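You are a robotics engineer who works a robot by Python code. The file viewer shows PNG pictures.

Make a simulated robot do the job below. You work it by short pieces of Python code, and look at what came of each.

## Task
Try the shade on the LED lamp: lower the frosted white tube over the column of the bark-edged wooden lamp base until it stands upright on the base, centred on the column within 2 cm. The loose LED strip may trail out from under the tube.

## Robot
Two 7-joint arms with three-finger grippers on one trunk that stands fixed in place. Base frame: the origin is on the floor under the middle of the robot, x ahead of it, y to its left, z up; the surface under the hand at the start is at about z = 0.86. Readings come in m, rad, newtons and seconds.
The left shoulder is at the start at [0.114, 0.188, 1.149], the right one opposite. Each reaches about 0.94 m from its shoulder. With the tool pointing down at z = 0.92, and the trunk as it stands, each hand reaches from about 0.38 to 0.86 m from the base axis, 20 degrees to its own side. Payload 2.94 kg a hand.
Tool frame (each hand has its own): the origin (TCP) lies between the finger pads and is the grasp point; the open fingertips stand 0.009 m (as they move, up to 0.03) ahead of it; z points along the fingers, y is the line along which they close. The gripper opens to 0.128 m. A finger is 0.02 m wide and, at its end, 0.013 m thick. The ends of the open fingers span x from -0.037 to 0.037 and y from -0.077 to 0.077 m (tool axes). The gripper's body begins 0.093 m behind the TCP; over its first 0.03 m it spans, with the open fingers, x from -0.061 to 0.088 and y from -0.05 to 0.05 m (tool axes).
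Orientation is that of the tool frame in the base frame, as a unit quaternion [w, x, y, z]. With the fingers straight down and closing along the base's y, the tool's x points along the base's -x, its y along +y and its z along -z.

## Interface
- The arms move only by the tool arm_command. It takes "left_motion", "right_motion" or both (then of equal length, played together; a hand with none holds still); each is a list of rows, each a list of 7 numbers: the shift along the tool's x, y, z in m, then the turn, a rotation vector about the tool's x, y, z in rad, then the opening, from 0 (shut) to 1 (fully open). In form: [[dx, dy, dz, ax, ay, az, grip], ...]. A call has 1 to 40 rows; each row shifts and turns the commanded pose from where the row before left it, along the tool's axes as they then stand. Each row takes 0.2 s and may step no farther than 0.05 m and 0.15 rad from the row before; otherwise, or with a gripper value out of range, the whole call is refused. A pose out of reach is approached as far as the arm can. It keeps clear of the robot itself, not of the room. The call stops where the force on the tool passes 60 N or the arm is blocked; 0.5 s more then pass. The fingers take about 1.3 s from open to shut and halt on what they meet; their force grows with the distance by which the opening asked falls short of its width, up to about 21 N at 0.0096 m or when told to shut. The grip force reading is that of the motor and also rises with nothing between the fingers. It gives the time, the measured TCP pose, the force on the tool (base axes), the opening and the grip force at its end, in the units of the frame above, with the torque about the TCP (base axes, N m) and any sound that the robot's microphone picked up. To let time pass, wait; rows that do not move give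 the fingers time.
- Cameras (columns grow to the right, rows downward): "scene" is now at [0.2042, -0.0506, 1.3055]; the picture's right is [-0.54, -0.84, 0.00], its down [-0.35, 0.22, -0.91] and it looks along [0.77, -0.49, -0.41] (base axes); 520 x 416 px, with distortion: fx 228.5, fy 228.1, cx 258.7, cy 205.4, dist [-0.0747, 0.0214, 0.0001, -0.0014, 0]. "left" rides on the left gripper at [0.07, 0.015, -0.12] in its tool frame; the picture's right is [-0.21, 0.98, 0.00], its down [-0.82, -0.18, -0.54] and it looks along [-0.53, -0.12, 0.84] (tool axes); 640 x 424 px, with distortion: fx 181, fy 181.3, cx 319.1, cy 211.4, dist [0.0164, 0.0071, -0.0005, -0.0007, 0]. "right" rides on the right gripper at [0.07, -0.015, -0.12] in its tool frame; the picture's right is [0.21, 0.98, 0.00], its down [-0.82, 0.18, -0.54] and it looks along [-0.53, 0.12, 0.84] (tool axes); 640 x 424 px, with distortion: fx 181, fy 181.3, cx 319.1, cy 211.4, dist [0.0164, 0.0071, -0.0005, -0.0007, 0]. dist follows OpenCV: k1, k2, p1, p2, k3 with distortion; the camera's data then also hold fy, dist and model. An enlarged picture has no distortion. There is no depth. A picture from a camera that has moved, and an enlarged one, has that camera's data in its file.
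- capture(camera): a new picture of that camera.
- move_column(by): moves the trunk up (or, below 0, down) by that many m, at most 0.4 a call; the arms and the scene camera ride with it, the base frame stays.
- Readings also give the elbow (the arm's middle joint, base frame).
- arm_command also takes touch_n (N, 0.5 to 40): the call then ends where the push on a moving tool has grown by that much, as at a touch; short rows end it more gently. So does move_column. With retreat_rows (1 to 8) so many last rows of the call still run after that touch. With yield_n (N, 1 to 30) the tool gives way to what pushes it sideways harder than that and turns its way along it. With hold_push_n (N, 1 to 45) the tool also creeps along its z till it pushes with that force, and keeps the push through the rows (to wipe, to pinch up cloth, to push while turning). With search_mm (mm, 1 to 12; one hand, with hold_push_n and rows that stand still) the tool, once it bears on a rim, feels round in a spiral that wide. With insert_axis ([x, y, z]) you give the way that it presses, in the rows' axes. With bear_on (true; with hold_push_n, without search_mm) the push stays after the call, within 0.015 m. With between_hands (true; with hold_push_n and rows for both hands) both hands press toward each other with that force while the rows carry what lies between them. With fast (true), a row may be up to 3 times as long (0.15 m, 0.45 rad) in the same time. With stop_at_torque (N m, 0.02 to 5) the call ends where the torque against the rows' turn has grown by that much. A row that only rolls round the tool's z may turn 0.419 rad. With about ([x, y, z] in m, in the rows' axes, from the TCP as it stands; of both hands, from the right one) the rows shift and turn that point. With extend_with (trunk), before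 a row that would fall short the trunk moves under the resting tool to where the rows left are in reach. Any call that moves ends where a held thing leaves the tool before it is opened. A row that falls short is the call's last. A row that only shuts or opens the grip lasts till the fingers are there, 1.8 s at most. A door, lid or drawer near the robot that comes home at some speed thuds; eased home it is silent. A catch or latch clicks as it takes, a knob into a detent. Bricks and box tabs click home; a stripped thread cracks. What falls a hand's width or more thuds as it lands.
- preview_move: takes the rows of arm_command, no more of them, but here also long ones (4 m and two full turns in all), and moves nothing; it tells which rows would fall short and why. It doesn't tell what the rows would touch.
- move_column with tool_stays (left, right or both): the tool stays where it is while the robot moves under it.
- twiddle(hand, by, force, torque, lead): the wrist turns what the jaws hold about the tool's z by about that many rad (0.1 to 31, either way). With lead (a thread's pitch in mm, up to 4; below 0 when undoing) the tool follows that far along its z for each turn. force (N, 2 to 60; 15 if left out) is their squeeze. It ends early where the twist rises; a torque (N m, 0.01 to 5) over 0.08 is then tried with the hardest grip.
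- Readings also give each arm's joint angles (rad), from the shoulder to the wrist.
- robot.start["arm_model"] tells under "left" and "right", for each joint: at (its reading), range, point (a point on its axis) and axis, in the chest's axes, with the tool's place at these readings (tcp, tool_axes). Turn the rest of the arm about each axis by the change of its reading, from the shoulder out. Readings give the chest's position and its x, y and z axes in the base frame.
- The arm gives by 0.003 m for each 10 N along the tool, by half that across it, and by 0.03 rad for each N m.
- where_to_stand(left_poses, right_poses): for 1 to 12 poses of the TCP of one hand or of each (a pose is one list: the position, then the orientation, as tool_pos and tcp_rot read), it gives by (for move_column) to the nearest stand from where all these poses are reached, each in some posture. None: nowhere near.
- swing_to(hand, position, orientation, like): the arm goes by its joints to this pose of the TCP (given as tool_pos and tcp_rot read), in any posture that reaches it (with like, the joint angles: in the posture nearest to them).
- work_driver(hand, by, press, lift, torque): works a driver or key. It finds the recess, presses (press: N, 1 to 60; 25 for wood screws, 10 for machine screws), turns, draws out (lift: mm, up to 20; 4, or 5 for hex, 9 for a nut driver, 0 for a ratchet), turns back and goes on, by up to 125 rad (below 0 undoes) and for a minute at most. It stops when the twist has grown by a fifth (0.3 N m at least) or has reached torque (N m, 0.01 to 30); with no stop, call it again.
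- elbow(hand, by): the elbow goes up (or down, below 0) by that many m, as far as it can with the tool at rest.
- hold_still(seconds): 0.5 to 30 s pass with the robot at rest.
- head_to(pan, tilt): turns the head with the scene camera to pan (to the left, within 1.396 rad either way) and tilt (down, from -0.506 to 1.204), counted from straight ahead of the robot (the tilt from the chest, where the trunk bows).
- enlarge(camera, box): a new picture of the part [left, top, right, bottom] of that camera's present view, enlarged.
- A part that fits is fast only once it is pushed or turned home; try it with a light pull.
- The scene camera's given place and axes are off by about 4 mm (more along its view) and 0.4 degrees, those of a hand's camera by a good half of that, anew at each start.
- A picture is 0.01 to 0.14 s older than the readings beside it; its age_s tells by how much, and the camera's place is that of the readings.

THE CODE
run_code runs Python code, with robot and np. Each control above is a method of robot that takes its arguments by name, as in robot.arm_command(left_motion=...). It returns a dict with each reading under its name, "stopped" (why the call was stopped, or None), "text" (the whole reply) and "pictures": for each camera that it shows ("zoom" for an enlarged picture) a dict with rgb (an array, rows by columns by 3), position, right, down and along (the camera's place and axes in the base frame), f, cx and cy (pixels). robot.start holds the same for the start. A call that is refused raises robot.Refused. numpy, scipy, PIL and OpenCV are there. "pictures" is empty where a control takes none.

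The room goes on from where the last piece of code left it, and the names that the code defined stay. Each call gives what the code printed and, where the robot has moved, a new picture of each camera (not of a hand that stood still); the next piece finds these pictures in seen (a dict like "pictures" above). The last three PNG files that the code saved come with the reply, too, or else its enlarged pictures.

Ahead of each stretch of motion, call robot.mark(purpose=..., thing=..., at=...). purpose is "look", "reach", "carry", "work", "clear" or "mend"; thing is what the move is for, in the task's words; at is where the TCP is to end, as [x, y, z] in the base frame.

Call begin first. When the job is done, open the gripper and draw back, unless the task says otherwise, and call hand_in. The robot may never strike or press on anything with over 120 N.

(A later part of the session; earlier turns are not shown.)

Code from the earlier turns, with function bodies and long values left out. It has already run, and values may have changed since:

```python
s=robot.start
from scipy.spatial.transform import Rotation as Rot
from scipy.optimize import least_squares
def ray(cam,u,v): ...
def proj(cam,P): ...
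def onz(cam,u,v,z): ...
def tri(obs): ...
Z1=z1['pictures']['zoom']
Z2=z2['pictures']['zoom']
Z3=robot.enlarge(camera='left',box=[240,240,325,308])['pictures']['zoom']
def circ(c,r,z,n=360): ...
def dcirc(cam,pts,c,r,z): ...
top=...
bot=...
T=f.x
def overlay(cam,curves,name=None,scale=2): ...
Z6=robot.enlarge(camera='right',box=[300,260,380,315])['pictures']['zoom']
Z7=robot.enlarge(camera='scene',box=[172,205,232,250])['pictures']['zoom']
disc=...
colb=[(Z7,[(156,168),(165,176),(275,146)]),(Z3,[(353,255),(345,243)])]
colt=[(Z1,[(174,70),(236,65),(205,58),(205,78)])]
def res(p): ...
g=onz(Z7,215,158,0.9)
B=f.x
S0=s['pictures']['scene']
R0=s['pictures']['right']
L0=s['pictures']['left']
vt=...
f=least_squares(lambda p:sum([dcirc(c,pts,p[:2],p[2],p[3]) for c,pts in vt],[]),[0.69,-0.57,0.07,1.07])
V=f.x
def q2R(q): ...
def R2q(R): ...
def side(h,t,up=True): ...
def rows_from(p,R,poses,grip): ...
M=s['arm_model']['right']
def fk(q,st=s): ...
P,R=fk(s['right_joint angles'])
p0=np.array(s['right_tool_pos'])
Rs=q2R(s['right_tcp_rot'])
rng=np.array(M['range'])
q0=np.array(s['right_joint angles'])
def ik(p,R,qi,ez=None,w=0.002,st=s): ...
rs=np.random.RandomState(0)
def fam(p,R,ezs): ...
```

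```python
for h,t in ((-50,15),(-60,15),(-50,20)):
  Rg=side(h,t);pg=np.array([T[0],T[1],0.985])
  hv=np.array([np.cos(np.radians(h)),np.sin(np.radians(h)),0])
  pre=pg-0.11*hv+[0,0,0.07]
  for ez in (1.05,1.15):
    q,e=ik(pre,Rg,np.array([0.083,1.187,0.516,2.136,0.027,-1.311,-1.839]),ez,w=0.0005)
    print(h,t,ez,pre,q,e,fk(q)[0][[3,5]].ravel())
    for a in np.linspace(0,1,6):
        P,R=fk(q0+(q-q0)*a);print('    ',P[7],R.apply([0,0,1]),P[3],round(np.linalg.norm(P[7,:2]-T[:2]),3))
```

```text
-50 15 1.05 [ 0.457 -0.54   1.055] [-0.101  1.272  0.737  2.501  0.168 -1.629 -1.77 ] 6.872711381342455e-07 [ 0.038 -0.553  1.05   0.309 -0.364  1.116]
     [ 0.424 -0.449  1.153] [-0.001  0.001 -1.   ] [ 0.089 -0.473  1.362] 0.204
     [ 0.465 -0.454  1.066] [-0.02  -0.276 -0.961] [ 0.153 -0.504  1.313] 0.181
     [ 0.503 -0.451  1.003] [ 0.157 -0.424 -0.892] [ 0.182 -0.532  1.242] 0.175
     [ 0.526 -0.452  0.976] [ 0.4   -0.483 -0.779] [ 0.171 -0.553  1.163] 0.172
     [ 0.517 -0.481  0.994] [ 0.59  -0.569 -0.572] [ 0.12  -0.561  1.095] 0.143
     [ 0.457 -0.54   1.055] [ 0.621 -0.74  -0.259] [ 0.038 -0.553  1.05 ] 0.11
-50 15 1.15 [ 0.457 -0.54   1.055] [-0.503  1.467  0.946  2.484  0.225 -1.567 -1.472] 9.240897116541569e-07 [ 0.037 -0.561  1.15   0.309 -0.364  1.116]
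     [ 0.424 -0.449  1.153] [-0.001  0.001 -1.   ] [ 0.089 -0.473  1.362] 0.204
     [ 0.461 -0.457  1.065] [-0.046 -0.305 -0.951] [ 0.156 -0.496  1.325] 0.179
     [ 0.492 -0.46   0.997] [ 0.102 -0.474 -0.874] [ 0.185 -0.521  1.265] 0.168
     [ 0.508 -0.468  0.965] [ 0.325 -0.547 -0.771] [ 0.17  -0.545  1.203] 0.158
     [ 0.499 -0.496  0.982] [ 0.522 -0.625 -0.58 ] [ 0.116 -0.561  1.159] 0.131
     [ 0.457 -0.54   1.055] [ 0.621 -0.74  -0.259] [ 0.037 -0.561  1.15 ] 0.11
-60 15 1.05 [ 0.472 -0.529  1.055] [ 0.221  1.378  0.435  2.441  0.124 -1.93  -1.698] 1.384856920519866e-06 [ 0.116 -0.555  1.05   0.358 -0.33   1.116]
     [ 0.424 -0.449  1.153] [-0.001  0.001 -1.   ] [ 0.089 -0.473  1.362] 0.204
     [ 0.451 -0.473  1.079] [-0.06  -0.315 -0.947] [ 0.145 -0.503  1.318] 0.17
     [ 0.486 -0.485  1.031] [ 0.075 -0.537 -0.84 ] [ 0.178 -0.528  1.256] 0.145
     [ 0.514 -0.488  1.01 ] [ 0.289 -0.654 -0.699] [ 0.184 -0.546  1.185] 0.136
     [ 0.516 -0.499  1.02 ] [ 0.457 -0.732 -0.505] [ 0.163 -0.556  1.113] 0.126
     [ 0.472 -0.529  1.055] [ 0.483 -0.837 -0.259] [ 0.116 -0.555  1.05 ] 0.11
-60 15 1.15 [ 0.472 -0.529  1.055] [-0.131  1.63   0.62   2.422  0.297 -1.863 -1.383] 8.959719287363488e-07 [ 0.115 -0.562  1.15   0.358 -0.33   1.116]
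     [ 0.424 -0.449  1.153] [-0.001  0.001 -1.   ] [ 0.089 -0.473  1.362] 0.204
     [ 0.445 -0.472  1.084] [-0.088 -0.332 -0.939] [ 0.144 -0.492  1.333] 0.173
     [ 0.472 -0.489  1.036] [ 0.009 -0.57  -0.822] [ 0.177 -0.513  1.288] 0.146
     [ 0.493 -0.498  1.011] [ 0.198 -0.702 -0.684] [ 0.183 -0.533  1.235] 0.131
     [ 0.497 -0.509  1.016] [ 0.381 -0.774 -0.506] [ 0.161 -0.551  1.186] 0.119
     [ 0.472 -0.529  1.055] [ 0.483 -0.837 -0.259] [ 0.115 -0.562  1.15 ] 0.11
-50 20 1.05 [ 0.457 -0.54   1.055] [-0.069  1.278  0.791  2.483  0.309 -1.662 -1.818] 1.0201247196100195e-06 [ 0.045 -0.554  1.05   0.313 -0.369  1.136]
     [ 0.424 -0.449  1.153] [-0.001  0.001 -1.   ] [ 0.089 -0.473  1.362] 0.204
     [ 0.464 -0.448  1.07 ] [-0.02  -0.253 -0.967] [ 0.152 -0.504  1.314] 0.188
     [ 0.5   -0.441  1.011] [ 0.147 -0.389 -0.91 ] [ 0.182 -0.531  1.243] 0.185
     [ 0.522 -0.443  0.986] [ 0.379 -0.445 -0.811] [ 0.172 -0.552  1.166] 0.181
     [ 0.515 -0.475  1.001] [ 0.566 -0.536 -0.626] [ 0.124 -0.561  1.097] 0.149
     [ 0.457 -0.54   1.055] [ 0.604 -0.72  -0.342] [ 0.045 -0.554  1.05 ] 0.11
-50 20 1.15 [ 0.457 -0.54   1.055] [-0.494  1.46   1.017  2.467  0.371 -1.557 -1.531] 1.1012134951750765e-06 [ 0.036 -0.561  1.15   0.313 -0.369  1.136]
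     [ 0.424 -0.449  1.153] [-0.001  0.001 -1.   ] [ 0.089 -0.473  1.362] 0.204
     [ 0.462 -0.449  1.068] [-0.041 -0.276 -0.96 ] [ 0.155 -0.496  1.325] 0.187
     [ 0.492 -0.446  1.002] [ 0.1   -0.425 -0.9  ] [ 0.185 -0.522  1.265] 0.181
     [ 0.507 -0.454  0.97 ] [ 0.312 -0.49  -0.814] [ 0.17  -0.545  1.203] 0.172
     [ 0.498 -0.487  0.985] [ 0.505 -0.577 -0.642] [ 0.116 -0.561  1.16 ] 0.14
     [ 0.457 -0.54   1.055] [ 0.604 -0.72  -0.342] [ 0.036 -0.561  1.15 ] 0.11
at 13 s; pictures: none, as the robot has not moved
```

```python
def hvec(h):return np.array([np.cos(np.radians(h)),np.sin(np.radians(h)),0])
for t in (10,20):
 for h in (-60,-50,-40):
  for hp in (-10,10):
    Rg=side(h,t);pg=np.array([T[0],T[1],0.985]);pre=pg-0.06*hvec(h)+[0,0,0.125]
    Rp=side(hp,t)
    poses=[(pre,Rg),(pg,Rg),(pg+[0,0,0.08],Rg),([0.62,-0.43,1.17],side((h+hp)/2-5,t)),([0.78,-0.30,1.235],side(hp-10,t)),([B[0],B[1],1.24],Rp),([B[0],B[1],1.025],Rp),(np.array([B[0],B[1],1.06])-0.13*hvec(hp),Rp)]
    try:
        r=robot.preview_move(right_motion=rows_from(p0,Rs,poses,1));print(t,h,hp,r['text'][:260])
    except robot.Refused as e:print(t,h,e)
print(r.keys())
```

```text
10 -60 -10 right hand would fall short: row 6, 7, 8 (row 6: joint 2 at its end (1 is at the shoulder); short by 0.067 m and 0.087 rad; another posture of the arm reaches the last pose; with extend_with the robot looks for a place from which the rows are in reach)
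10 -60 10 right hand would fall short: row 6, 7 (row 6: joint 2 at its end (1 is at the shoulder); short by 0.025 m and 0.035 rad; another posture of the arm reaches the last pose; with extend_with the robot looks for a place from which the rows are in reach)
10 -50 -10 right hand would fall short: row 6, 7, 8 (row 6: joint 2 at its end (1 is at the shoulder); short by 0.067 m and 0.087 rad; another posture of the arm reaches the last pose; with extend_with the robot looks for a place from which the rows are in reach)
10 -50 10 right hand would fall short: row 6, 7 (row 6: joint 2 at its end (1 is at the shoulder); short by 0.026 m and 0.035 rad; another posture of the arm reaches the last pose; with extend_with the robot looks for a place from which the rows are in reach)
10 -40 -10 right hand would fall short: row 6, 7 (row 6: the arm would meet the robot's body; short by 0.143 m and 0.157 rad; another posture of the arm reaches the last pose; with extend_with the robot looks for a place from which the rows are in reach)
10 -40 10 right hand would fall short: row 6, 7 (row 6: joint 2 at its end (1 is at the shoulder); short by 0.026 m and 0.035 rad; another posture of the arm reaches the last pose; with extend_with the robot looks for a place from which the rows are in reach)
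20 -60 -10 right hand would fall short: row 6, 7, 8 (row 6: joint 2 at its end (1 is at the shoulder); short by 0.083 m and 0.105 rad; another posture of the arm reaches the last pose; with extend_with the robot looks for a place from which the rows are in reach)
20 -60 10 right hand would fall short: row 6, 7 (row 6: joint 2 at its end (1 is at the shoulder); short by 0.041 m and 0.052 rad; another posture of the arm reaches the last pose; with extend_with the robot looks for a place from which the rows are in reach)
20 -50 -10 right hand would fall short: row 6, 7, 8 (row 6: joint 2 at its end (1 is at the shoulder); short by 0.082 m and 0.105 rad; another posture of the arm reaches the last pose; with extend_with the robot looks for a place from which the rows are in reach)
20 -50 10 right hand would fall short: row 6, 7 (row 6: joint 2 at its end (1 is at the shoulder); short by 0.042 m and 0.052 rad; another posture of the arm reaches the last pose; with extend_with the robot looks for a place from which the rows are in reach)
20 -40 -10 right hand would fall short: row 5, 6, 7 (row 5: the arm would meet the robot's body; short by 0.073 m and 0.052 rad; another posture of the arm reaches the last pose; with extend_with the robot looks for a place from which the rows are in reach)
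20 -40 10 right hand would fall short: row 6, 7 (row 6: the arm would meet the robot's body; short by 0.162 m and 0.175 rad; another posture of the arm reaches the last pose; with extend_with the robot looks for a place from which the rows are in reach)
dict_keys(['stopped', 'text', 'right hand would fall short', 'pictures'])
at 17 s; pictures: scene
```

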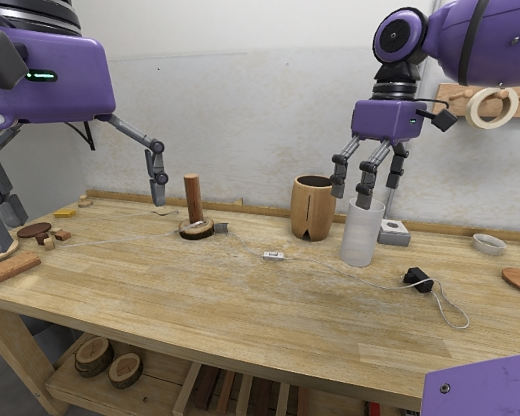

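```python
fp=np.array([[x,y,z] for x in (-0.037,0,0.037) for y in (-0.085,-0.064,0.064,0.085) for z in (0.01,-0.02,-0.05)]+[[x,y,-0.093] for x in (-0.061,0,0.088) for y in (-0.05,0,0.05)])
def clear(p,R,c,r,ztop):
    Q=p+R.apply(fp);dr=np.linalg.norm(Q[:,:2]-c,axis=1)-r;dz=Q[:,2]-ztop
    return np.where((dr<0)&(dz<0),np.maximum(dr,dz),np.hypot(np.maximum(dr,0),np.maximum(dz,0))).min()
t=12
for h,back,zz,ez in ((-50,0.07,1.13,1.05),(-50,0.07,1.13,1.12),(-50,0.07,1.16,1.1),(-55,0.07,1.14,1.1),(-55,0.08,1.12,1.08)):
    Rg=side(h,t);pg=np.array([T[0],T[1],0.985]);pre=pg-back*hvec(h);pre[2]=zz
    q,e=ik(pre,Rg,np.array([0.3,1.3,0.3,2.136,0.027,-1.311,-1.839]),ez,w=0.0005)
    print(h,t,ez,pre,q,e,fk(q)[0][[3,5]].ravel())
    tr=[fk(q0+(q-q0)*a) for a in np.linspace(0,1,21)]
    print('   min z',min(P[7,2] for P,R in tr),'clear',min(clear(P[7],R,T[:2],T[2],T[4]) for P,R in tr),min(clear(P[7],R,V[:2],0.08,V[3]) for P,R in tr))
hp=5;Rp=side(hp,t)
poses=[(pg,Rg),(pg+[0,0,0.08],Rg),([0.62,-0.43,1.17],side((h+hp)/2-5,t)),([0.78,-0.30,1.235],side(hp-10,t)),([B[0],B[1],1.24],Rp),([B[0],B[1],1.025],Rp),(np.array([B[0],B[1],1.06])-0.13*hvec(hp),Rp)]
for p,R in poses:
    q,e=ik(np.array(p),R,q);print(np.array(p),q,round(e,4),fk(q)[0][3])
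```

```text
-50 12 1.05 [ 0.482 -0.571  1.13 ] [ 0.035  1.303  0.868  2.379  0.276 -1.609 -1.961] 1.3275798462903656e-06 [ 0.068 -0.556  1.05   0.333 -0.392  1.179]
   min z 1.037720740752767 clear 0.024282566975357724 0.09238243898344707
-50 12 1.12 [ 0.482 -0.571  1.13 ] [-0.282  1.427  1.029  2.367  0.329 -1.541 -1.749] 1.7614079881609055e-06 [ 0.048 -0.562  1.12   0.333 -0.392  1.179]
   min z 1.022060268506392 clear 0.017950393949064804 0.08869892996350895
-50 12 1.1 [ 0.482 -0.571  1.16 ] [-0.123  1.409  1.03   2.353  0.383 -1.6   -1.888] 1.8094064758710528e-06 [ 0.063 -0.563  1.1    0.333 -0.392  1.209]
   min z 1.0496857485827626 clear 0.03708838795757845 0.09799223811675878
-55 12 1.1 [ 0.487 -0.567  1.14 ] [-0.022  1.453  0.859  2.346  0.303 -1.716 -1.806] 1.4225864756903036e-06 [ 0.088 -0.563  1.1    0.354 -0.376  1.189]
   min z 1.0493233194992475 clear 0.036129241158676786 0.08636460576394775
-55 12 1.08 [ 0.482 -0.559  1.12 ] [ 0.028  1.407  0.776  2.388  0.242 -1.74  -1.807] 1.172719463783058e-06 [ 0.086 -0.561  1.08   0.348 -0.368  1.169]
   min z 1.0370667084295238 clear 0.03235863927485083 0.08517091122566142
[ 0.527 -0.624  0.985] [ 0.078  1.307  0.389  2.117 -0.052 -1.419 -1.632] 0.0 [ 0.078 -0.552  1.034]
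[ 0.527 -0.624  1.065] [ 0.07   1.359  0.601  2.152  0.116 -1.48  -1.779] 0.0 [ 0.086 -0.558  1.057]
[ 0.62 -0.43  1.17] [ 0.155  1.847  0.605  2.234  0.502 -1.364 -1.609] 0.0 [ 0.171 -0.543  1.213]
[ 0.78  -0.3    1.235] [-0.113  2.333  0.749  1.743  0.689 -0.682 -1.551] 0.0 [ 0.259 -0.448  1.326]
[ 0.936 -0.256  1.24 ] [-0.829  2.566  1.568  1.094  1.017 -0.42  -2.288] 0.0248 [ 0.364 -0.393  1.243]
[ 0.936 -0.256  1.025] [-1.152  2.566  1.536  1.224  0.079 -0.344 -1.361] 0.0385 [ 0.366 -0.412  1.169]
[ 0.807 -0.267  1.06 ] [-1.122  2.322  1.538  1.693  0.099 -0.595 -1.377] 0.0 [ 0.307 -0.471  1.199]
at 17 s; pictures: none, as the robot has not moved
```

```python
from scipy.spatial.transform import Slerp
def jac(q):
    P,R=fk(q);J=np.zeros((6,7))
    for i in range(7):
        d=q.copy();d[i]+=1e-5;P2,R2=fk(d);J[:3,i]=(P2[7]-P[7])/1e-5;J[3:,i]=(R2*R.inv()).as_rotvec()/1e-5
    return P,R,J
def track(q,poses,n=8):
    q=q.copy()
    for p,R in poses:
        P,Ra=fk(q);pa=P[7];sl=Slerp([0,1],Rot.concatenate([Ra,R]))
        for a in np.linspace(0,1,n+1)[1:].tolist()+[1]:
            P,Rc,J=jac(q);e=np.r_[pa+(np.array(p)-pa)*a-P[7],(sl(a)*Rc.inv()).as_rotvec()]
            q=q+J.T@np.linalg.solve(J@J.T+1e-5*np.eye(6),e)
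        print('  ',np.array(p),q,fk(q)[0][3],'LIM' if ((q<rng[:,0])|(q>rng[:,1])).any() else '')
h=-55;t=12;Rg=side(h,t);pg=np.array([T[0],T[1],0.985]);pre=pg-0.07*hvec(h);pre[2]=1.13
poses=[(pg,Rg),(pg+[0,0,0.10],Rg),([0.56,-0.55,1.21],side(-48,t)),([0.68,-0.41,1.245],side(-28,t)),([0.80,-0.30,1.245],side(hp-12,t)),([B[0],B[1],1.24],Rp),([B[0],B[1],1.025],Rp),(np.array([B[0],B[1],1.06])-0.13*hvec(hp),Rp)]
for ez in (0.96,1.0,1.04):
    q,e=ik(pre,Rg,np.array([0.3,1.3,0.3,2.136,0.027,-1.311,-1.839]),ez,w=0.0005)
    tr=[fk(q0+(q-q0)*a) for a in np.linspace(0,1,21)]
    print(ez,q,'min z',min(P[7,2] for P,R in tr),'clear',min(clear(P[7],R,T[:2],T[2],T[4]) for P,R in tr))
    track(q,poses)
```

```text
0.96 [ 0.467  1.108  0.661  2.374  0.062 -1.793 -2.263] min z 1.0634048664165248 clear 0.03187428354486824
   [ 0.527 -0.624  0.985] [ 0.33   0.904  0.496  2.131 -0.19  -1.361 -2.111] [ 0.09  -0.486  0.898] 
   [ 0.527 -0.624  1.085] [ 0.42   1.059  0.62   2.17   0.003 -1.531 -2.227] [ 0.128 -0.515  0.944] 
   [ 0.56 -0.55  1.21] [ 0.735  1.314  0.529  2.179  0.251 -1.759 -2.276] [ 0.208 -0.534  1.034] 
   [ 0.68  -0.41   1.245] [ 1.267  1.322  0.003  2.055  0.387 -1.624 -2.25 ] [ 0.305 -0.499  1.081] 
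   [ 0.8   -0.3    1.245] [ 1.514  1.12  -0.205  1.772  0.475 -1.287 -2.454] [ 0.377 -0.438  1.073] 
   [ 0.936 -0.256  1.24 ] [ 1.768  0.924 -0.342  1.187  0.646 -0.898 -2.819] [ 0.437 -0.36   1.102] 
   [ 0.936 -0.256  1.025] [ 1.396  0.834 -0.321  1.264  0.42  -0.615 -2.665] [ 0.394 -0.37   0.981] 
   [ 0.807 -0.267  1.06 ] [ 1.106  1.    -0.149  1.825  0.405 -0.887 -2.501] [ 0.316 -0.445  0.961] 
1.0 [ 0.341  1.22   0.681  2.368  0.138 -1.777 -2.108] min z 1.0570010649999855 clear 0.032252765208215683
   [ 0.527 -0.624  0.985] [ 0.248  1.039  0.449  2.127 -0.147 -1.388 -1.949] [ 0.08  -0.515  0.94 ] 
   [ 0.527 -0.624  1.085] [ 0.306  1.178  0.611  2.164  0.062 -1.526 -2.072] [ 0.109 -0.536  0.985] 
   [ 0.56 -0.55  1.21] [ 0.58   1.448  0.568  2.171  0.347 -1.709 -2.114] [ 0.18  -0.55   1.077] 
   [ 0.68  -0.41   1.245] [ 1.306  1.536 -0.181  2.057  0.51  -1.524 -2.043] [ 0.27  -0.522  1.142] 
   [ 0.8   -0.3    1.245] [ 1.57   1.252 -0.372  1.775  0.541 -1.215 -2.318] [ 0.36  -0.461  1.109] 
   [ 0.936 -0.256  1.24 ] [ 1.811  1.004 -0.505  1.19   0.715 -0.839 -2.722] [ 0.429 -0.377  1.122] 
   [ 0.936 -0.256  1.025] [ 1.435  0.918 -0.475  1.267  0.412 -0.576 -2.504] [ 0.394 -0.388  1.004] 
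   [ 0.807 -0.267  1.06 ] [ 1.144  1.133 -0.292  1.828  0.39  -0.83  -2.323] [ 0.313 -0.469  1.   ] 
1.04 [ 0.205  1.32   0.723  2.362  0.203 -1.753 -1.969] min z 1.0514067329291195 clear 0.03187294484806036
   [ 0.527 -0.624  0.985] [ 0.164  1.176  0.412  2.122 -0.1   -1.408 -1.785] [ 0.076 -0.537  0.987] 
   [ 0.527 -0.624  1.085] [ 0.183  1.292  0.623  2.157  0.118 -1.512 -1.924] [ 0.096 -0.551  1.029] 
   [ 0.56 -0.55  1.21] [ 0.393  1.559  0.656  2.161  0.42  -1.653 -1.98 ] [ 0.157 -0.558  1.117] 
   [ 0.68  -0.41   1.245] [ 0.39   2.203  0.342  1.997  0.74  -1.131 -1.514] [ 0.194 -0.485  1.324] 
   [ 0.8   -0.3    1.245] [-0.003  2.494  0.527  1.66   0.717 -0.596 -1.396] [ 0.267 -0.406  1.364] 
   [ 0.936 -0.256  1.24 ] [-0.366  2.881  0.417  0.952  0.97   0.008 -1.393] [ 0.37  -0.289  1.331] LIM
   [ 0.936 -0.256  1.025] [-1.103  2.7    1.433  1.03   0.042 -0.304 -1.247] [ 0.393 -0.371  1.164] LIM
   [ 0.807 -0.267  1.06 ] [-1.019  2.326  1.408  1.694  0.077 -0.592 -1.301] [ 0.308 -0.467  1.211]
at 17 s; pictures: none, as the robot has not moved
```

```python
for t in (12,18):
 for h in (-55,-62):
  for back,zz in ((0.11,1.04),(0.10,1.08),(0.05,1.12),(0.02,1.12),(0.03,1.16)):
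    Rg=side(h,t);pre=pg-back*hvec(h);pre[2]=zz
    q,e=ik(pre,Rg,np.array([0.3,1.3,0.3,2.136,0.027,-1.311,-1.839]),1.0+0.3*(zz-1.0),w=0.0005)
    tr=[fk(q0+(q-q0)*a) for a in np.linspace(0,1,21)]
    print(t,h,back,zz,q,round(e,4),'dip %.3f'%(min(zz,1.155)-min(P[7,2] for P,R in tr)),'clear %.3f'%min(clear(P[7],R,T[:2],T[2],T[4]) for P,R in tr))
h=-55;t=12;Rg=side(h,t);pg=np.array([T[0],T[1],0.99]);pre=pg-0.07*hvec(h);pre[2]=1.11
print('rows from start')
track(q0,[(pre,Rg),(pg,Rg),(pg+[0,0,0.10],Rg),([0.56,-0.55,1.21],side(-48,t)),([0.68,-0.41,1.245],side(-28,t)),([0.80,-0.30,1.245],side(hp-12,t)),([B[0],B[1],1.24],Rp)],n=20)
```

```text
12 -55 0.11 1.04 [ 0.107  1.235  0.494  2.482 -0.023 -1.763 -1.79 ] 0.0 dip 0.062 clear 0.031
12 -55 0.1 1.08 [ 0.143  1.27   0.608  2.462  0.086 -1.781 -1.864] 0.0 dip 0.070 clear 0.032
12 -55 0.05 1.12 [ 0.196  1.308  0.703  2.306  0.18  -1.685 -1.966] 0.0 dip 0.073 clear 0.011
12 -55 0.02 1.12 [ 0.213  1.312  0.692  2.214  0.178 -1.604 -1.985] 0.0 dip 0.067 clear -0.006
12 -55 0.03 1.16 [ 0.272  1.35   0.753  2.224  0.248 -1.678 -2.055] 0.0 dip 0.077 clear 0.024
12 -62 0.11 1.04 [ 0.323  1.287  0.294  2.427 -0.062 -1.959 -1.759] 0.0 dip 0.040 clear 0.025
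12 -62 0.1 1.08 [ 0.358  1.316  0.4    2.409  0.022 -1.967 -1.84 ] 0.0 dip 0.049 clear 0.035
12 -62 0.05 1.12 [ 0.373  1.34   0.529  2.266  0.1   -1.848 -1.942] 0.0 dip 0.058 clear 0.018
12 -62 0.02 1.12 [ 0.363  1.338  0.545  2.18   0.102 -1.758 -1.958] 0.0 dip 0.054 clear -0.001
12 -62 0.03 1.16 [ 0.442  1.371  0.585  2.189  0.153 -1.827 -2.035] 0.0 dip 0.065 clear 0.030
18 -55 0.11 1.04 [ 0.145  1.237  0.561  2.472  0.138 -1.802 -1.836] 0.0 dip 0.052 clear 0.039
18 -55 0.1 1.08 [ 0.195  1.275  0.66   2.442  0.237 -1.831 -1.911] 0.0 dip 0.058 clear 0.037
18 -55 0.05 1.12 [ 0.264  1.315  0.73   2.277  0.307 -1.748 -2.025] 0.0 dip 0.060 clear 0.021
18 -55 0.02 1.12 [ 0.281  1.318  0.716  2.185  0.301 -1.669 -2.053] 0.0 dip 0.054 clear 0.002
18 -55 0.03 1.16 [ 0.359  1.356  0.759  2.187  0.356 -1.752 -2.121] 0.0 dip 0.064 clear 0.037
18 -62 0.11 1.04 [ 0.354  1.284  0.361  2.418  0.085 -1.987 -1.789] 0.0 dip 0.033 clear 0.035
18 -62 0.1 1.08 [ 0.405  1.313  0.452  2.39   0.16  -2.006 -1.873] 0.0 dip 0.040 clear 0.043
18 -62 0.05 1.12 [ 0.437  1.339  0.557  2.238  0.217 -1.9   -1.991] 0.0 dip 0.048 clear 0.027
18 -62 0.02 1.12 [ 0.428  1.338  0.57   2.152  0.215 -1.812 -2.015] 0.0 dip 0.043 clear 0.008
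18 -62 0.03 1.16 [ 0.525  1.369  0.593  2.154  0.252 -1.89  -2.092] 0.0 dip 0.054 clear 0.043
rows from start
   [ 0.487 -0.567  1.11 ] [ 0.732  2.559 -0.689  2.397  0.499 -1.231 -0.714] [ 0.129 -0.426  1.406] 
   [ 0.527 -0.624  0.99 ] [ 0.499  2.144 -0.615  2.144  0.222 -1.334 -0.747] [ 0.179 -0.513  1.287] 
   [ 0.527 -0.624  1.09 ] [ 0.642  2.437 -0.685  2.18   0.422 -1.138 -0.75 ] [ 0.154 -0.455  1.375] 
   [ 0.56 -0.55  1.21] [ 0.752  2.679 -0.527  2.18   0.717 -0.94  -0.956] [ 0.115 -0.388  1.433] LIM
   [ 0.68  -0.41   1.245] [ 0.503  2.677 -0.109  2.004  0.765 -0.774 -1.057] [ 0.175 -0.369  1.434] LIM
   [ 0.8   -0.3    1.245] [ 0.125  2.688  0.224  1.667  0.601 -0.457 -1.041] [ 0.261 -0.351  1.406] LIM
   [ 0.936 -0.256  1.24 ] [-0.368  2.878  0.425  0.952  0.572  0.006 -1.001] [ 0.37 -0.29  1.33] LIM
at 17 s; pictures: none, as the robot has not moved
```

```python
t=15;h=-60;Rg=side(h,t);pg=np.array([T[0],T[1],0.99]);pre=pg-0.105*hvec(h);pre[2]=1.045
q,e=ik(pre,Rg,np.array([0.3,1.3,0.3,2.136,0.027,-1.311,-1.839]),1.025,w=0.0005)
tr=[fk(q0+(q-q0)*a) for a in np.linspace(0,1,41)]
dip=pre[2]-min(P[7,2] for P,R in tr);cl=min(clear(P[7],R,T[:2],T[2],T[4]) for P,R in tr)
print(q,e,dip,cl)
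if dip<0.048 and cl>0.028:
    robot.mark(purpose='reach',thing='frosted white tube',at=[float(a) for a in pg])
    r=robot.swing_to(hand='right',position=[float(a) for a in pre],orientation=[float(a) for a in R2q(Rg)],like=[float(a) for a in q]);print(r['text'])
```

```text
[ 0.253  1.309  0.408  2.429  0.06  -1.909 -1.757] 8.509036102116851e-07 0.04297437313502006 0.032737587492182245
clock: 20.3
left_tool_pos: [0.4877, -0.0183, 1.1971]
left_tcp_rot: [-0.001, 0.0, 1.0, 0.0]
left_ft_force: [0.4, -0.2, 0.1]
left_moment: [0.01, -0.04, 0.0]
left_width: 0.1282
left_finger_force: 0.1
left_joint angles: [2.386, 0.859, -0.958, 1.684, -1.15, 2.009, -1.625]
left_elbow: [0.4447, 0.2785, 1.2815]
right_tool_pos: [0.4753, -0.5339, 1.0448]
right_tcp_rot: [0.305, 0.687, -0.396, 0.528]
right_ft_force: [0.0, -0.3, 0.5]
right_moment: [-0.05, 0.02, 0.01]
right_width: 0.128
right_finger_force: 0.0
right_joint angles: [0.061, 1.518, 0.463, 2.416, 0.199, -1.874, -1.501]
right_elbow: [0.1137, -0.5625, 1.1036]
trunk travel left (down, up): [-0.343, 0.204]
chest position: [0.0664, -0.0003, 1.1365]
chest axes: [[0.8447, 0.0, -0.5352], [0.0, 1.0, 0.0001], [0.5352, -0.0001, 0.8447]]
head pan, tilt: [-0.572, 0.428]
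at 20 s; pictures: scene, right
```

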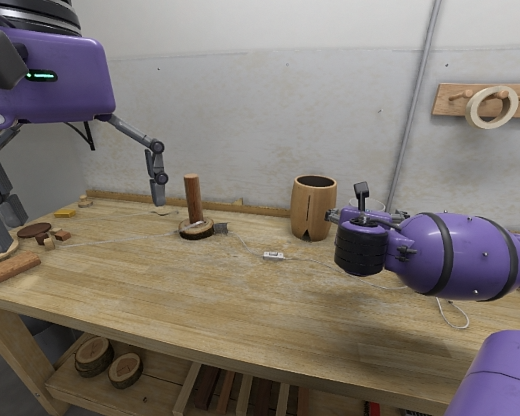

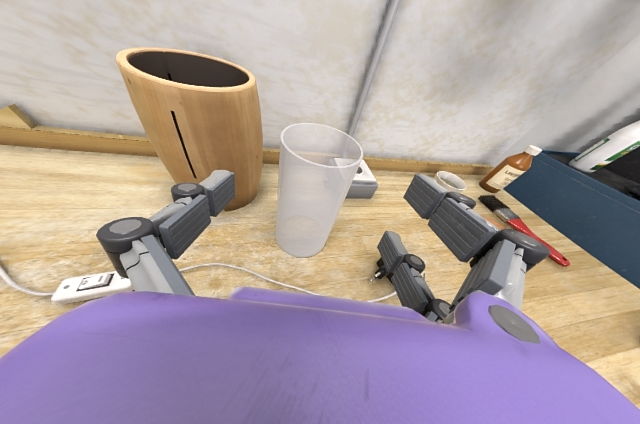

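```python
st=r
Z9=robot.enlarge(camera='right',box=[225,112,415,266])['pictures']['zoom']
overlay(Z9,[circ(T[:2],T[2],T[3]),circ(T[:2],T[2],T[4])],'o0.png')
def cur(r):return np.array(r['right_tool_pos']),q2R(r['right_tcp_rot'])
pc,Rc=cur(st)
for hp in (0,10,20):
    Rp=side(hp,t)
    poses=[(pg,Rg),(pg+[0,0,0.10],Rg),([0.56,-0.55,1.21],side(-48,t)),([0.68,-0.41,1.245],side(-28,t)),([0.80,-0.30,1.245],side(hp-12,t)),([B[0],B[1],1.24],Rp),([B[0],B[1],1.025],Rp),(np.array([B[0],B[1],1.06])-0.13*hvec(hp),Rp)]
    print(hp,robot.preview_move(right_motion=rows_from(pc,Rc,poses,1))['text'])
```

```text
0 right hand would fall short: row 6, 7, 8 (row 6: joint 2 at its end (1 is at the shoulder); short by 0.047 m and 0.07 rad; another posture of the arm reaches the last pose; with extend_with the robot looks for a place from which the rows are in reach)
10 right hand would fall short: row 6, 7 (row 6: joint 2 at its end (1 is at the shoulder); short by 0.031 m and 0.052 rad; another posture of the arm reaches the last pose; with extend_with the robot looks for a place from which the rows are in reach)
20 right hand would fall short: row 6, 7, 8 (row 6: joint 7 at its end (1 is at the shoulder); short by 0.046 m and 0.07 rad; another posture of the arm reaches the last pose; with extend_with the robot looks for a place from which the rows are in reach)
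at 24 s; pictures: scene, o0.png
```

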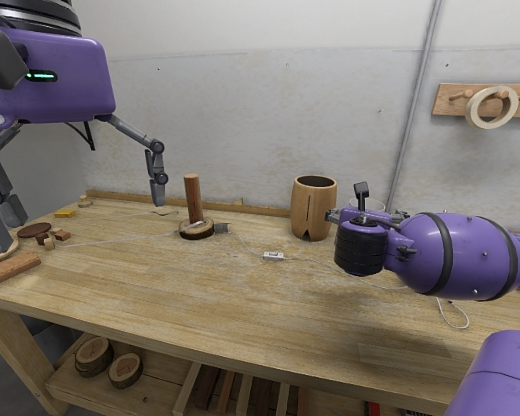

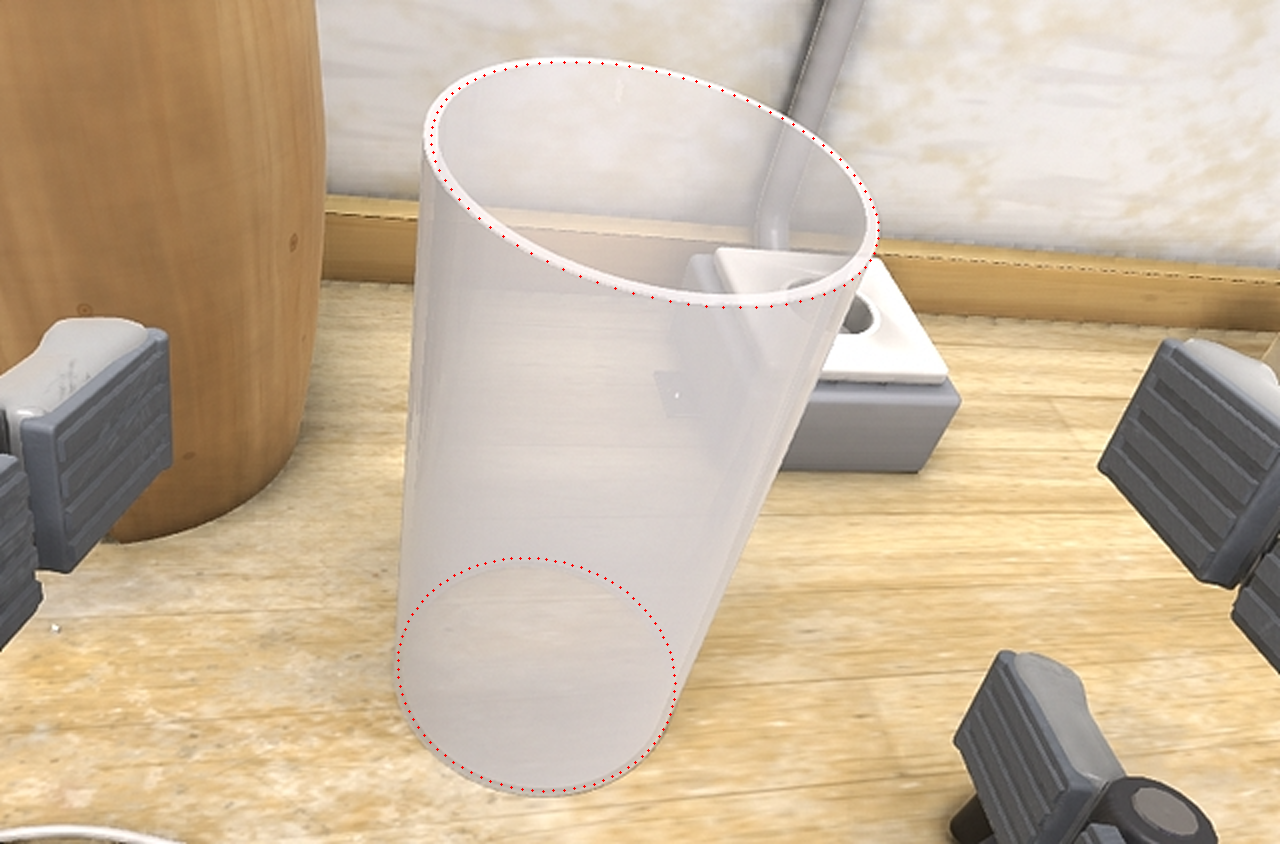

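```python
h2=lambda L:[((a+0.5)/2-0.5,(b+0.5)/2-0.5) for a,b in L]
top2=[top[1],(Z9,h2([(424,138),(445,88),(500,63),(570,58),(660,68),(750,97),(830,143),(879,225),(850,280),(750,307),(650,297),(550,265),(470,213)]))]
bot2=[bot[1],(Z9,h2([(395,670),(412,730),(470,781),(545,797),(620,779),(665,732),(677,690)]))]
def res(p):
    o=[]
    for cam,pts in top2:o+=dcirc(cam,pts,p[:2],p[2],p[4])
    for cam,pts in bot2:o+=dcirc(cam,pts,p[:2],p[2],p[3])
    return o
f=least_squares(res,T);print(np.round(f.x,4).tolist(),np.round(f.fun,1));T2=f.x
def ontooly(cam,u,v,y,p,R):
    d=R.inv().apply(ray(cam,u,v));o=R.inv().apply(np.array(cam['position'])-p);return o+d*(y-o[1])/d[1]
for u,v in h2([(167,333),(172,465),(68,570),(52,428)]):print(ontooly(Z9,u,v,-0.064,pc,Rc))
for u,v in h2([(1165,342),(1100,467),(1215,585),(1003,655),(955,742),(1020,830)]):print(ontooly(Z9,u,v,0.064,pc,Rc))
print('inner r',[np.linalg.norm(onz(Z9,u,v,T2[4])[:2]-T2[:2]) for u,v in h2([(439,140),(866,222),(750,294)])])
```

```text
[0.5283, -0.6242, 0.0488, 0.857, 1.0446] [ 0.7 -0.2  1.   0.2  2.1 -0.4  1.   0.8 -1.2  2.4 -0.3 -0.7 -0.4  0.6 -0.1 -0.6 -1.7 -0.3 -0.8 -1.1 -0.9 -1.2 -0.4  1.7  3.   2.7  0.5  1.6  0.7 -1.1 -2.3
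 -1.9 -2.4 -1.7 -1.8]
[ 0.014 -0.064  0.001]
[-0.006 -0.064  0.001]
[-0.003 -0.064 -0.029]
[ 0.015 -0.064 -0.029]
[0.039 0.064 0.006]
[0.019 0.064 0.006]
[ 0.021  0.064 -0.026]
[-0.015  0.064  0.005]
[-0.035  0.064  0.005]
[-0.028  0.064 -0.02 ]
inner r [np.float64(0.04597274411126199), np.float64(0.046016314032920495), np.float64(0.04558394044812847)]
at 24 s; pictures: none, as the robot has not moved
```

```python
from scipy.interpolate import CubicSpline
def ease(n):
    a=np.linspace(0,1,n+1)[1:];return 0.5-0.5*np.cos(np.pi*a)
def line(pa,Ra,pb,Rb,n):
    sl=Slerp([0,1],Rot.concatenate([Ra,Rb]));return [(pa+(np.array(pb)-pa)*a,sl(min(a,1))) for a in ease(n)]
pg=np.array([T2[0],T2[1],0.972])
robot.mark(purpose='reach',thing='frosted white tube',at=[float(a) for a in pg])
rows=rows_from(pc,Rc,line(pc,Rc,pg,Rg,8),1)+[[0,0,0,0,0,0,0.65],[0,0,0,0,0,0,0.65]]
r=robot.arm_command(right_motion=rows);print(r['text']);st=r;stg=r
```

```text
clock: 27.3
left_tool_pos: [0.4879, -0.0183, 1.1969]
left_tcp_rot: [-0.001, 0.0, 1.0, 0.0]
left_ft_force: [0.9, 0.5, 0.6]
left_mean force: [0.38, -0.07, 0.34]
left_moment: [-0.01, 0.01, -0.01]
left_width: 0.1282
left_finger_force: 0.1
left_joint angles: [2.386, 0.859, -0.958, 1.684, -1.15, 2.011, -1.625]
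left_elbow: [0.4447, 0.2785, 1.2815]
right_tool_pos: [0.528, -0.6235, 0.9708]
right_tcp_rot: [0.307, 0.687, -0.397, 0.526]
right_ft_force: [0.1, 0.2, 0.2]
right_mean force: [0.82, -0.24, 0.49]
right_moment: [-0.03, 0.01, 0.02]
right_width: 0.0948
right_finger_force: 20.8
right_joint angles: [0.087, 1.494, 0.26, 2.079, 0.077, -1.527, -1.426]
right_elbow: [0.1123, -0.5618, 1.0927]
right joints allow a turn about the tool's z of: [5.76, -1.92]
trunk travel left (down, up): [-0.343, 0.204]
chest position: [0.0666, -0.0002, 1.1365]
chest axes: [[0.8446, 0.0, -0.5354], [0.0, 1.0, 0.0], [0.5354, 0.0, 0.8446]]
head pan, tilt: [-0.572, 0.428]
at 27 s; pictures: scene, right
```

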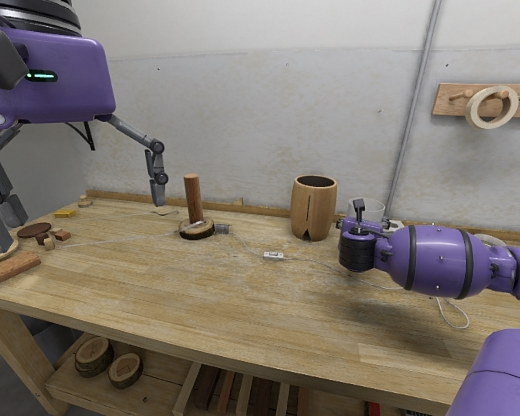

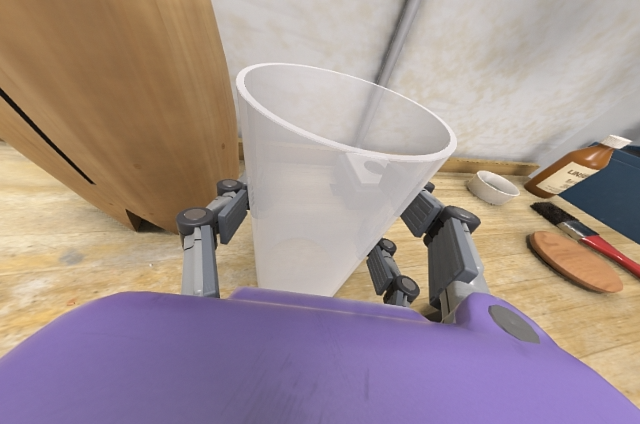

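```python
G0=seen['right'];overlay(G0,[circ(T2[:2],T2[2],T2[3]),circ(T2[:2],T2[2],T2[4])],'o0.png')
pc,Rc=cur(st);qg=np.array(st['right_joint angles'])
def tail(hp):
    Rp=side(hp,t)
    return [([B[0],B[1],1.225],Rp),([B[0],B[1],1.01],Rp),(np.array([B[0],B[1],1.05])-0.13*hvec(hp),Rp)]
paths={
'high':lambda hp:[(pg+[0,0,0.10],Rg),([0.56,-0.55,1.20],side(-48,t)),([0.68,-0.41,1.225],side(-28,t)),([0.80,-0.31,1.225],side(hp-12,t))],
'low':lambda hp:[(pg+[0,0,0.05],Rg),([0.57,-0.50,1.04],side(-42,t)),([0.68,-0.39,1.06],side(-22,t)),([0.80,-0.32,1.15],side(hp-8,t)),([0.85,-0.29,1.225],side(hp-4,t))],
'lowturn':lambda hp:[(pg+[0,0,0.05],Rg),([0.57,-0.50,1.04],side(-55,t)),([0.68,-0.39,1.06],side(-42,t)),([0.80,-0.32,1.15],side(hp-20,t)),([0.85,-0.29,1.225],side(hp-10,t))],
'over':lambda hp:[(pg+[0,0,0.20],Rg),([0.60,-0.58,1.24],side(-50,t)),([0.75,-0.45,1.24],side(-32,t)),([0.85,-0.35,1.23],side(hp-12,t))],
}
for k,fn in paths.items():
    for hp in (-5,10):
        print(k,hp,robot.preview_move(right_motion=rows_from(pc,Rc,fn(hp)+tail(hp),0.65))['text'][:150])
```

```text
high -5 right hand would fall short: row 5, 6, 7 (row 5: joint 2 at its end (1 is at the shoulder); short by 0.052 m and 0.07 rad; another posture of the arm 
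high 10 right hand would fall short: row 5, 6 (row 5: joint 2 at its end (1 is at the shoulder); short by 0.028 m and 0.035 rad; another posture of the arm re
low -5 right hand would fall short: row 6, 7, 8 (row 6: joint 2 at its end (1 is at the shoulder); short by 0.046 m and 0.035 rad; another posture of the arm
low 10 right hand would fall short: row 6, 7 (row 6: joint 2 at its end (1 is at the shoulder); short by 0.027 m and 0.017 rad; another posture of the arm re
lowturn -5 right hand would fall short: row 6, 7, 8 (row 6: joint 2 at its end (1 is at the shoulder); short by 0.057 m and 0.105 rad; another posture of the arm
lowturn 10 right hand would fall short: row 6, 7 (row 6: joint 2 at its end (1 is at the shoulder); short by 0.027 m and 0.052 rad; another posture of the arm re
over -5 right hand would fall short: row 5, 6, 7 (row 5: joint 2 at its end (1 is at the shoulder); short by 0.059 m and 0.105 rad; another posture of the arm
over 10 right hand would fall short: row 5, 6 (row 5: joint 2 at its end (1 is at the shoulder); short by 0.033 m and 0.052 rad; another posture of the arm re
at 31 s; pictures: scene, o0.png
```

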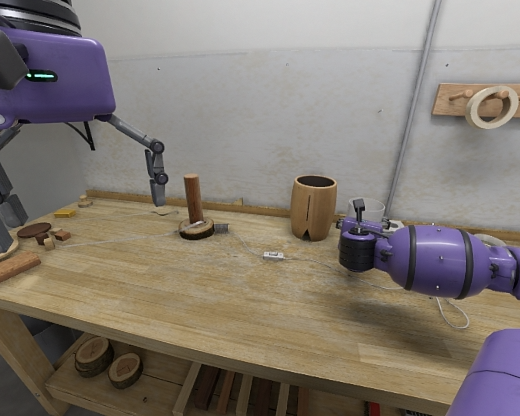

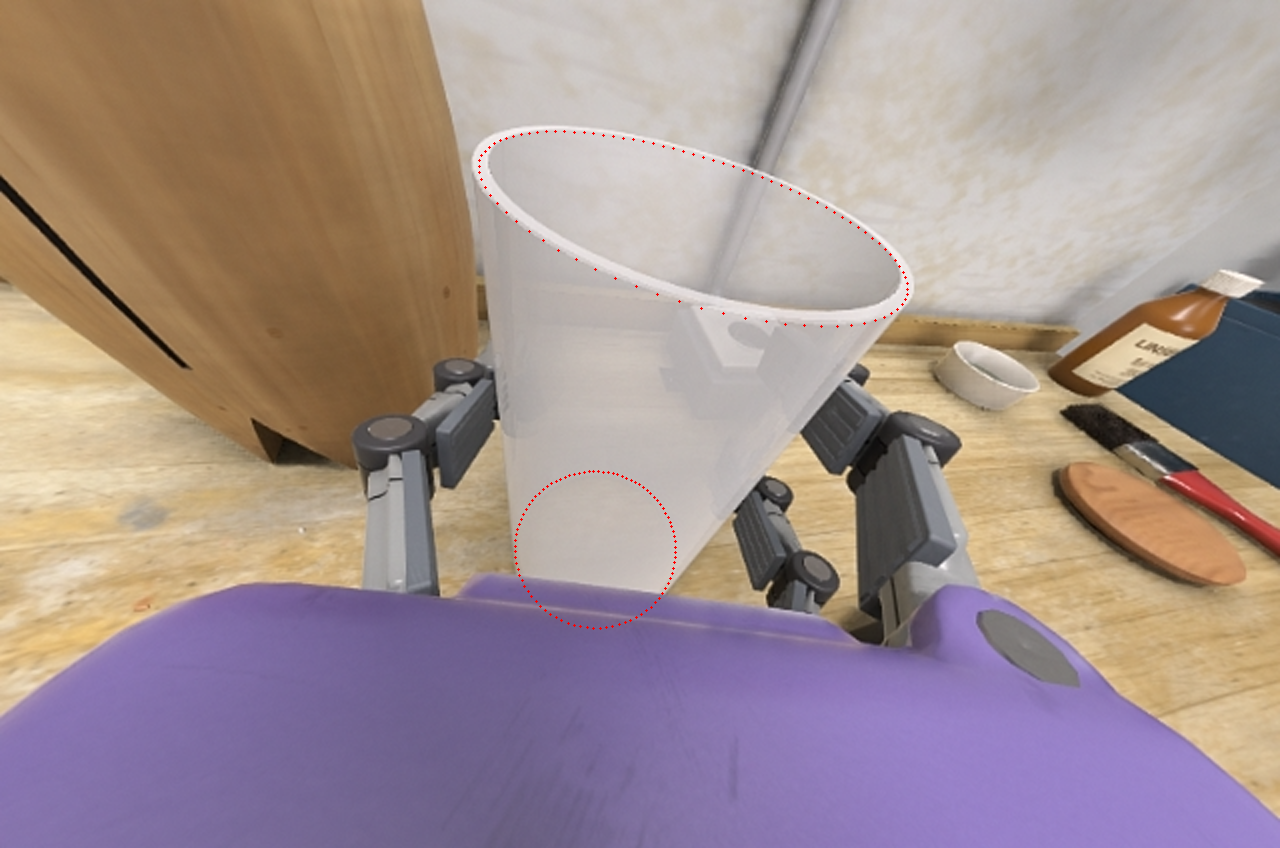

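```python
def handcam(p,R):
    c=dict(G0);pc_,Rc_=cur(stg);D=R*Rc_.inv()
    c['position']=np.array(p)+D.apply(np.array(G0['position'])-pc_)
    for k in('right','down','along'):c[k]=D.apply(G0[k])
    return c
tb=Rc.inv().apply(np.array([T2[0],T2[1],T2[3]])-pc);ta=Rc.inv().apply([0,0,1]);print('tube bottom, axis in tool',tb,ta)
pl=np.array([0.545,-0.60,1.22]);Rl=side(-55,t)
ql,e=ik(pl,Rl,qg);print('lift',ql,fk(ql)[0][3])
for pm,hm in (([0.72,-0.46,1.225],-30),([0.78,-0.44,1.225],-25),([0.80,-0.42,1.225],-22),([0.83,-0.40,1.225],-18),([0.75,-0.40,1.225],-25)):
    pm=np.array(pm);Rm=side(hm,t)
    print(pm,hm,'px',proj(handcam(pm,Rm),[[B[0],B[1],B[5]],[B[0],B[1],B[3]]]).ravel())
    qm,e=ik(pm,Rm,np.array([1.5,1.2,-0.3,1.8,0.5,-1.2,-2.3]),1.10,w=0.0005)
    tr=[fk(ql+(qm-ql)*a) for a in np.linspace(0,1,21)]
    print('  q',qm,'bottom z min %.3f'%min((P[7]+R.apply(tb))[2] for P,R in tr),'tilt max %.1f'%max(np.degrees(np.arccos(min(1,R.apply(ta)[2]))) for P,R in tr))
    track(qm,tail(0))
```

```text
tube bottom, axis in tool [-0.11 -0.    0.03] [ 0.966  0.004 -0.259]
lift [ 0.278  1.601  0.78   2.044  0.471 -1.674 -1.986] [ 0.147 -0.559  1.136]
[ 0.72  -0.46   1.225] -30 px [107.324 194.011 160.599 252.981]
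  q [ 1.267  1.398 -0.086  1.868  0.444 -1.465 -2.218] bottom z min 1.084 tilt max 3.2
   [ 0.936 -0.256  1.225] [ 1.794  0.931 -0.429  1.196  0.566 -0.966 -2.675] [ 0.438 -0.358  1.109] 
   [ 0.936 -0.256  1.01 ] [ 1.43   0.851 -0.422  1.267  0.303 -0.703 -2.466] [ 0.399 -0.37   0.991] 
   [ 0.806 -0.256  1.05 ] [ 1.18   1.037 -0.283  1.844  0.313 -1.01  -2.323] [ 0.33  -0.445  0.98 ] 
[ 0.78  -0.44   1.225] -25 px [137.991 211.652 181.231 265.736]
  q [ 1.427  1.317 -0.229  1.701  0.439 -1.335 -2.293] bottom z min 1.071 tilt max 5.1
   [ 0.936 -0.256  1.225] [ 1.799  0.939 -0.445  1.196  0.573 -0.961 -2.665] [ 0.438 -0.36   1.111] 
   [ 0.936 -0.256  1.01 ] [ 1.434  0.86  -0.438  1.268  0.304 -0.7   -2.451] [ 0.399 -0.372  0.993] 
   [ 0.806 -0.256  1.05 ] [ 1.185  1.05  -0.299  1.844  0.314 -1.005 -2.306] [ 0.33  -0.448  0.984] 
[ 0.8   -0.42   1.225] -22 px [162.224 214.91  196.681 267.203]
  q [ 1.481  1.28  -0.273  1.657  0.447 -1.293 -2.322] bottom z min 1.065 tilt max 6.0
   [ 0.936 -0.256  1.225] [ 1.801  0.943 -0.454  1.196  0.577 -0.958 -2.66 ] [ 0.437 -0.361  1.112] 
   [ 0.936 -0.256  1.01 ] [ 1.436  0.864 -0.447  1.268  0.305 -0.698 -2.443] [ 0.399 -0.373  0.995] 
   [ 0.806 -0.256  1.05 ] [ 1.188  1.057 -0.307  1.845  0.315 -1.003 -2.297] [ 0.33  -0.449  0.987] 
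[ 0.83  -0.4    1.225] -18 px [184.258 223.461 211.396 273.097]
  q [ 1.545  1.227 -0.317  1.569  0.466 -1.217 -2.383] bottom z min 1.056 tilt max 7.3
   [ 0.936 -0.256  1.225] [ 1.802  0.945 -0.457  1.196  0.579 -0.957 -2.658] [ 0.437 -0.361  1.113] 
   [ 0.936 -0.256  1.01 ] [ 1.437  0.866 -0.45   1.268  0.305 -0.698 -2.44 ] [ 0.399 -0.373  0.995] 
   [ 0.806 -0.256  1.05 ] [ 1.189  1.06  -0.31   1.845  0.315 -1.002 -2.293] [ 0.33  -0.449  0.987] 
[ 0.75  -0.4    1.225] -25 px [175.681 194.022 203.734 249.047]
  q [ 1.424  1.32  -0.237  1.851  0.427 -1.464 -2.22 ] bottom z min 1.071 tilt max 4.9
   [ 0.936 -0.256  1.225] [ 1.802  0.945 -0.457  1.196  0.578 -0.957 -2.658] [ 0.437 -0.361  1.113] 
   [ 0.936 -0.256  1.01 ] [ 1.437  0.866 -0.45   1.268  0.305 -0.698 -2.44 ] [ 0.399 -0.373  0.995] 
   [ 0.806 -0.256  1.05 ] [ 1.189  1.06  -0.31   1.845  0.315 -1.002 -2.293] [ 0.33  -0.449  0.987]
at 31 s; pictures: none, as the robot has not moved
```

```python
def bez(P,Ra,Rb,n,rotpow=1):
    P=[np.array(p,float) for p in P];sl=Slerp([0,1],Rot.concatenate([Ra,Rb]));o=[]
    for a in ease(n):
        Q=P
        while len(Q)>1:Q=[(1-a)*x+a*y for x,y in zip(Q[:-1],Q[1:])]
        o.append((Q[0],sl(min(a,1)**rotpow)))
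    return o
pl=np.array([0.555,-0.56,1.23]);Rl=side(-50,t)
pm=np.array([0.72,-0.46,1.235]);Rm=side(-30,t)
rows=rows_from(pg,Rg,bez([pg,pg+[0,0,0.18],pl],Rg,Rl,12,2),0.65)
print(robot.preview_move(right_motion=rows)['text'])
robot.mark(purpose='carry',thing='frosted white tube',at=[float(B[0]),float(B[1]),1.015])
r=robot.arm_command(right_motion=rows);st=r
def show(r):print({k:v for k,v in r.items() if k.startswith('right') or k in('stopped','clock')}, [l for l in r['text'].split('\n') if 'sound' in l or 'heard' in l])
show(r)
ql=np.array(r['right_joint angles'])
qm,e=ik(pm,Rm,np.array([1.3,1.3,-0.1,1.8,0.5,-1.4,-2.3]),1.07,w=0.0005)
tr=[fk(ql+(qm-ql)*a) for a in np.linspace(0,1,21)]
zb=min((P[7]+R.apply(tb))[2] for P,R in tr);print(qm,zb)
if r['stopped'] is None and r['right_width']>0.09 and zb>1.08:
    r=robot.swing_to(hand='right',position=[float(a) for a in pm],orientation=[float(a) for a in R2q(Rm)],like=[float(a) for a in qm]);st=r;show(r)
```

```text
every row is in reach
{'stopped': None, 'clock': 36.8, 'right_tool_pos': [0.554, -0.561, 1.2299], 'right_tcp_rot': [0.256, 0.72, -0.336, 0.551], 'right_ft_force': [-0.3, -0.2, -1.8], 'right_moment': [0.0, -0.02, 0.02], 'right_width': 0.0948, 'right_finger_force': 20.9, 'right_joint angles': [0.164, 1.676, 0.871, 2.093, 0.565, -1.644, -1.918], 'right_elbow': [0.1438, -0.5579, 1.1671], "right joints allow a turn about the tool's z of": [5.934, -1.047]} []
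[ 1.289  1.269  0.023  1.856  0.368 -1.531 -2.363] 1.0903347398646772
{'stopped': None, 'clock': 38.6, 'right_tool_pos': [0.7203, -0.4602, 1.2354], 'right_tcp_rot': [0.158, 0.766, -0.205, 0.588], 'right_ft_force': [-0.1, 0.1, -1.9], 'right_moment': [-0.01, 0.0, -0.01], 'right_width': 0.0948, 'right_finger_force': 20.5, 'right_joint angles': [0.183, 2.211, 0.461, 1.782, 0.787, -1.009, -1.599], 'right_elbow': [0.2124, -0.4766, 1.3177]} []
at 39 s; pictures: scene, right
```

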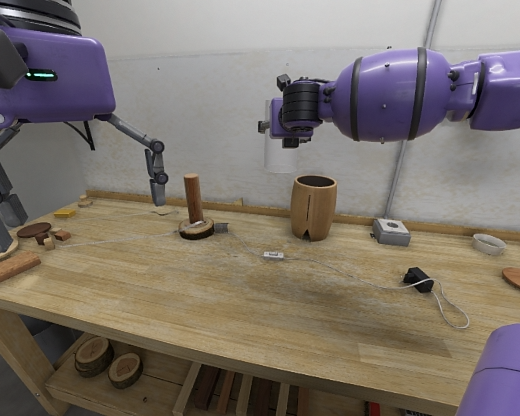

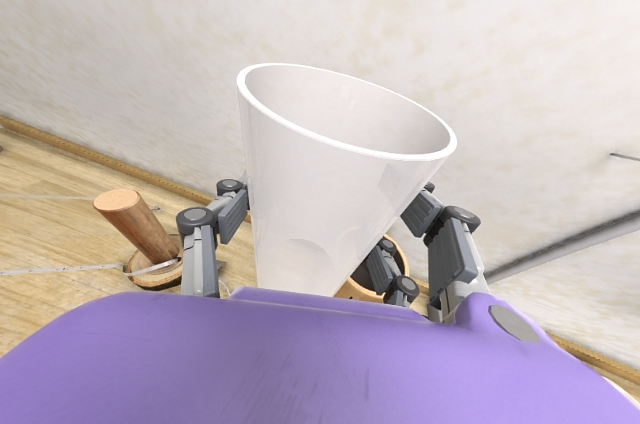

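```python
stm=st;pc,Rc=cur(st)
Z10=robot.enlarge(camera='right',box=[70,180,210,298])['pictures']['zoom']
Z11=robot.enlarge(camera='scene',box=[230,85,330,180])['pictures']['zoom']
overlay(Z10,[circ(B[:2],B[2],B[3]),circ(B[:2],B[4],B[3]),circ(B[:2],B[4],B[5])],'o0.png')
def tubecurves(st):
    p,R=cur(st);pc_,Rc_=cur(stg);D=R*Rc_.inv()
    return [p+D.apply(circ(T2[:2],T2[2],z)-pc_) for z in T2[3:5]]
overlay(Z11,tubecurves(st),'o1.png')
for hp in (-10,0,10,20):print(hp,robot.preview_move(right_motion=rows_from(pc,Rc,tail(hp),0.65))['text'][:200])
```

```text
-10 right hand would fall short: row 1, 2, 3 (row 1: joint 2 at its end (1 is at the shoulder); short by 0.074 m and 0.087 rad; another posture of the arm reaches the last pose; with extend_with the robot
0 right hand would fall short: row 1, 2, 3 (row 1: joint 2 at its end (1 is at the shoulder); short by 0.051 m and 0.087 rad; another posture of the arm reaches the last pose; with extend_with the robot
10 right hand would fall short: row 1, 2 (row 1: joint 2 at its end (1 is at the shoulder); short by 0.036 m and 0.087 rad; another posture of the arm reaches the last pose; with extend_with the robot lo
20 right hand would fall short: row 1, 2 (row 1: joint 2, 7 at its end (1 is at the shoulder); short by 0.034 m and 0.105 rad; another posture of the arm reaches the last pose; with extend_with the robot
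at 43 s; pictures: scene, o0.png, o1.png
```

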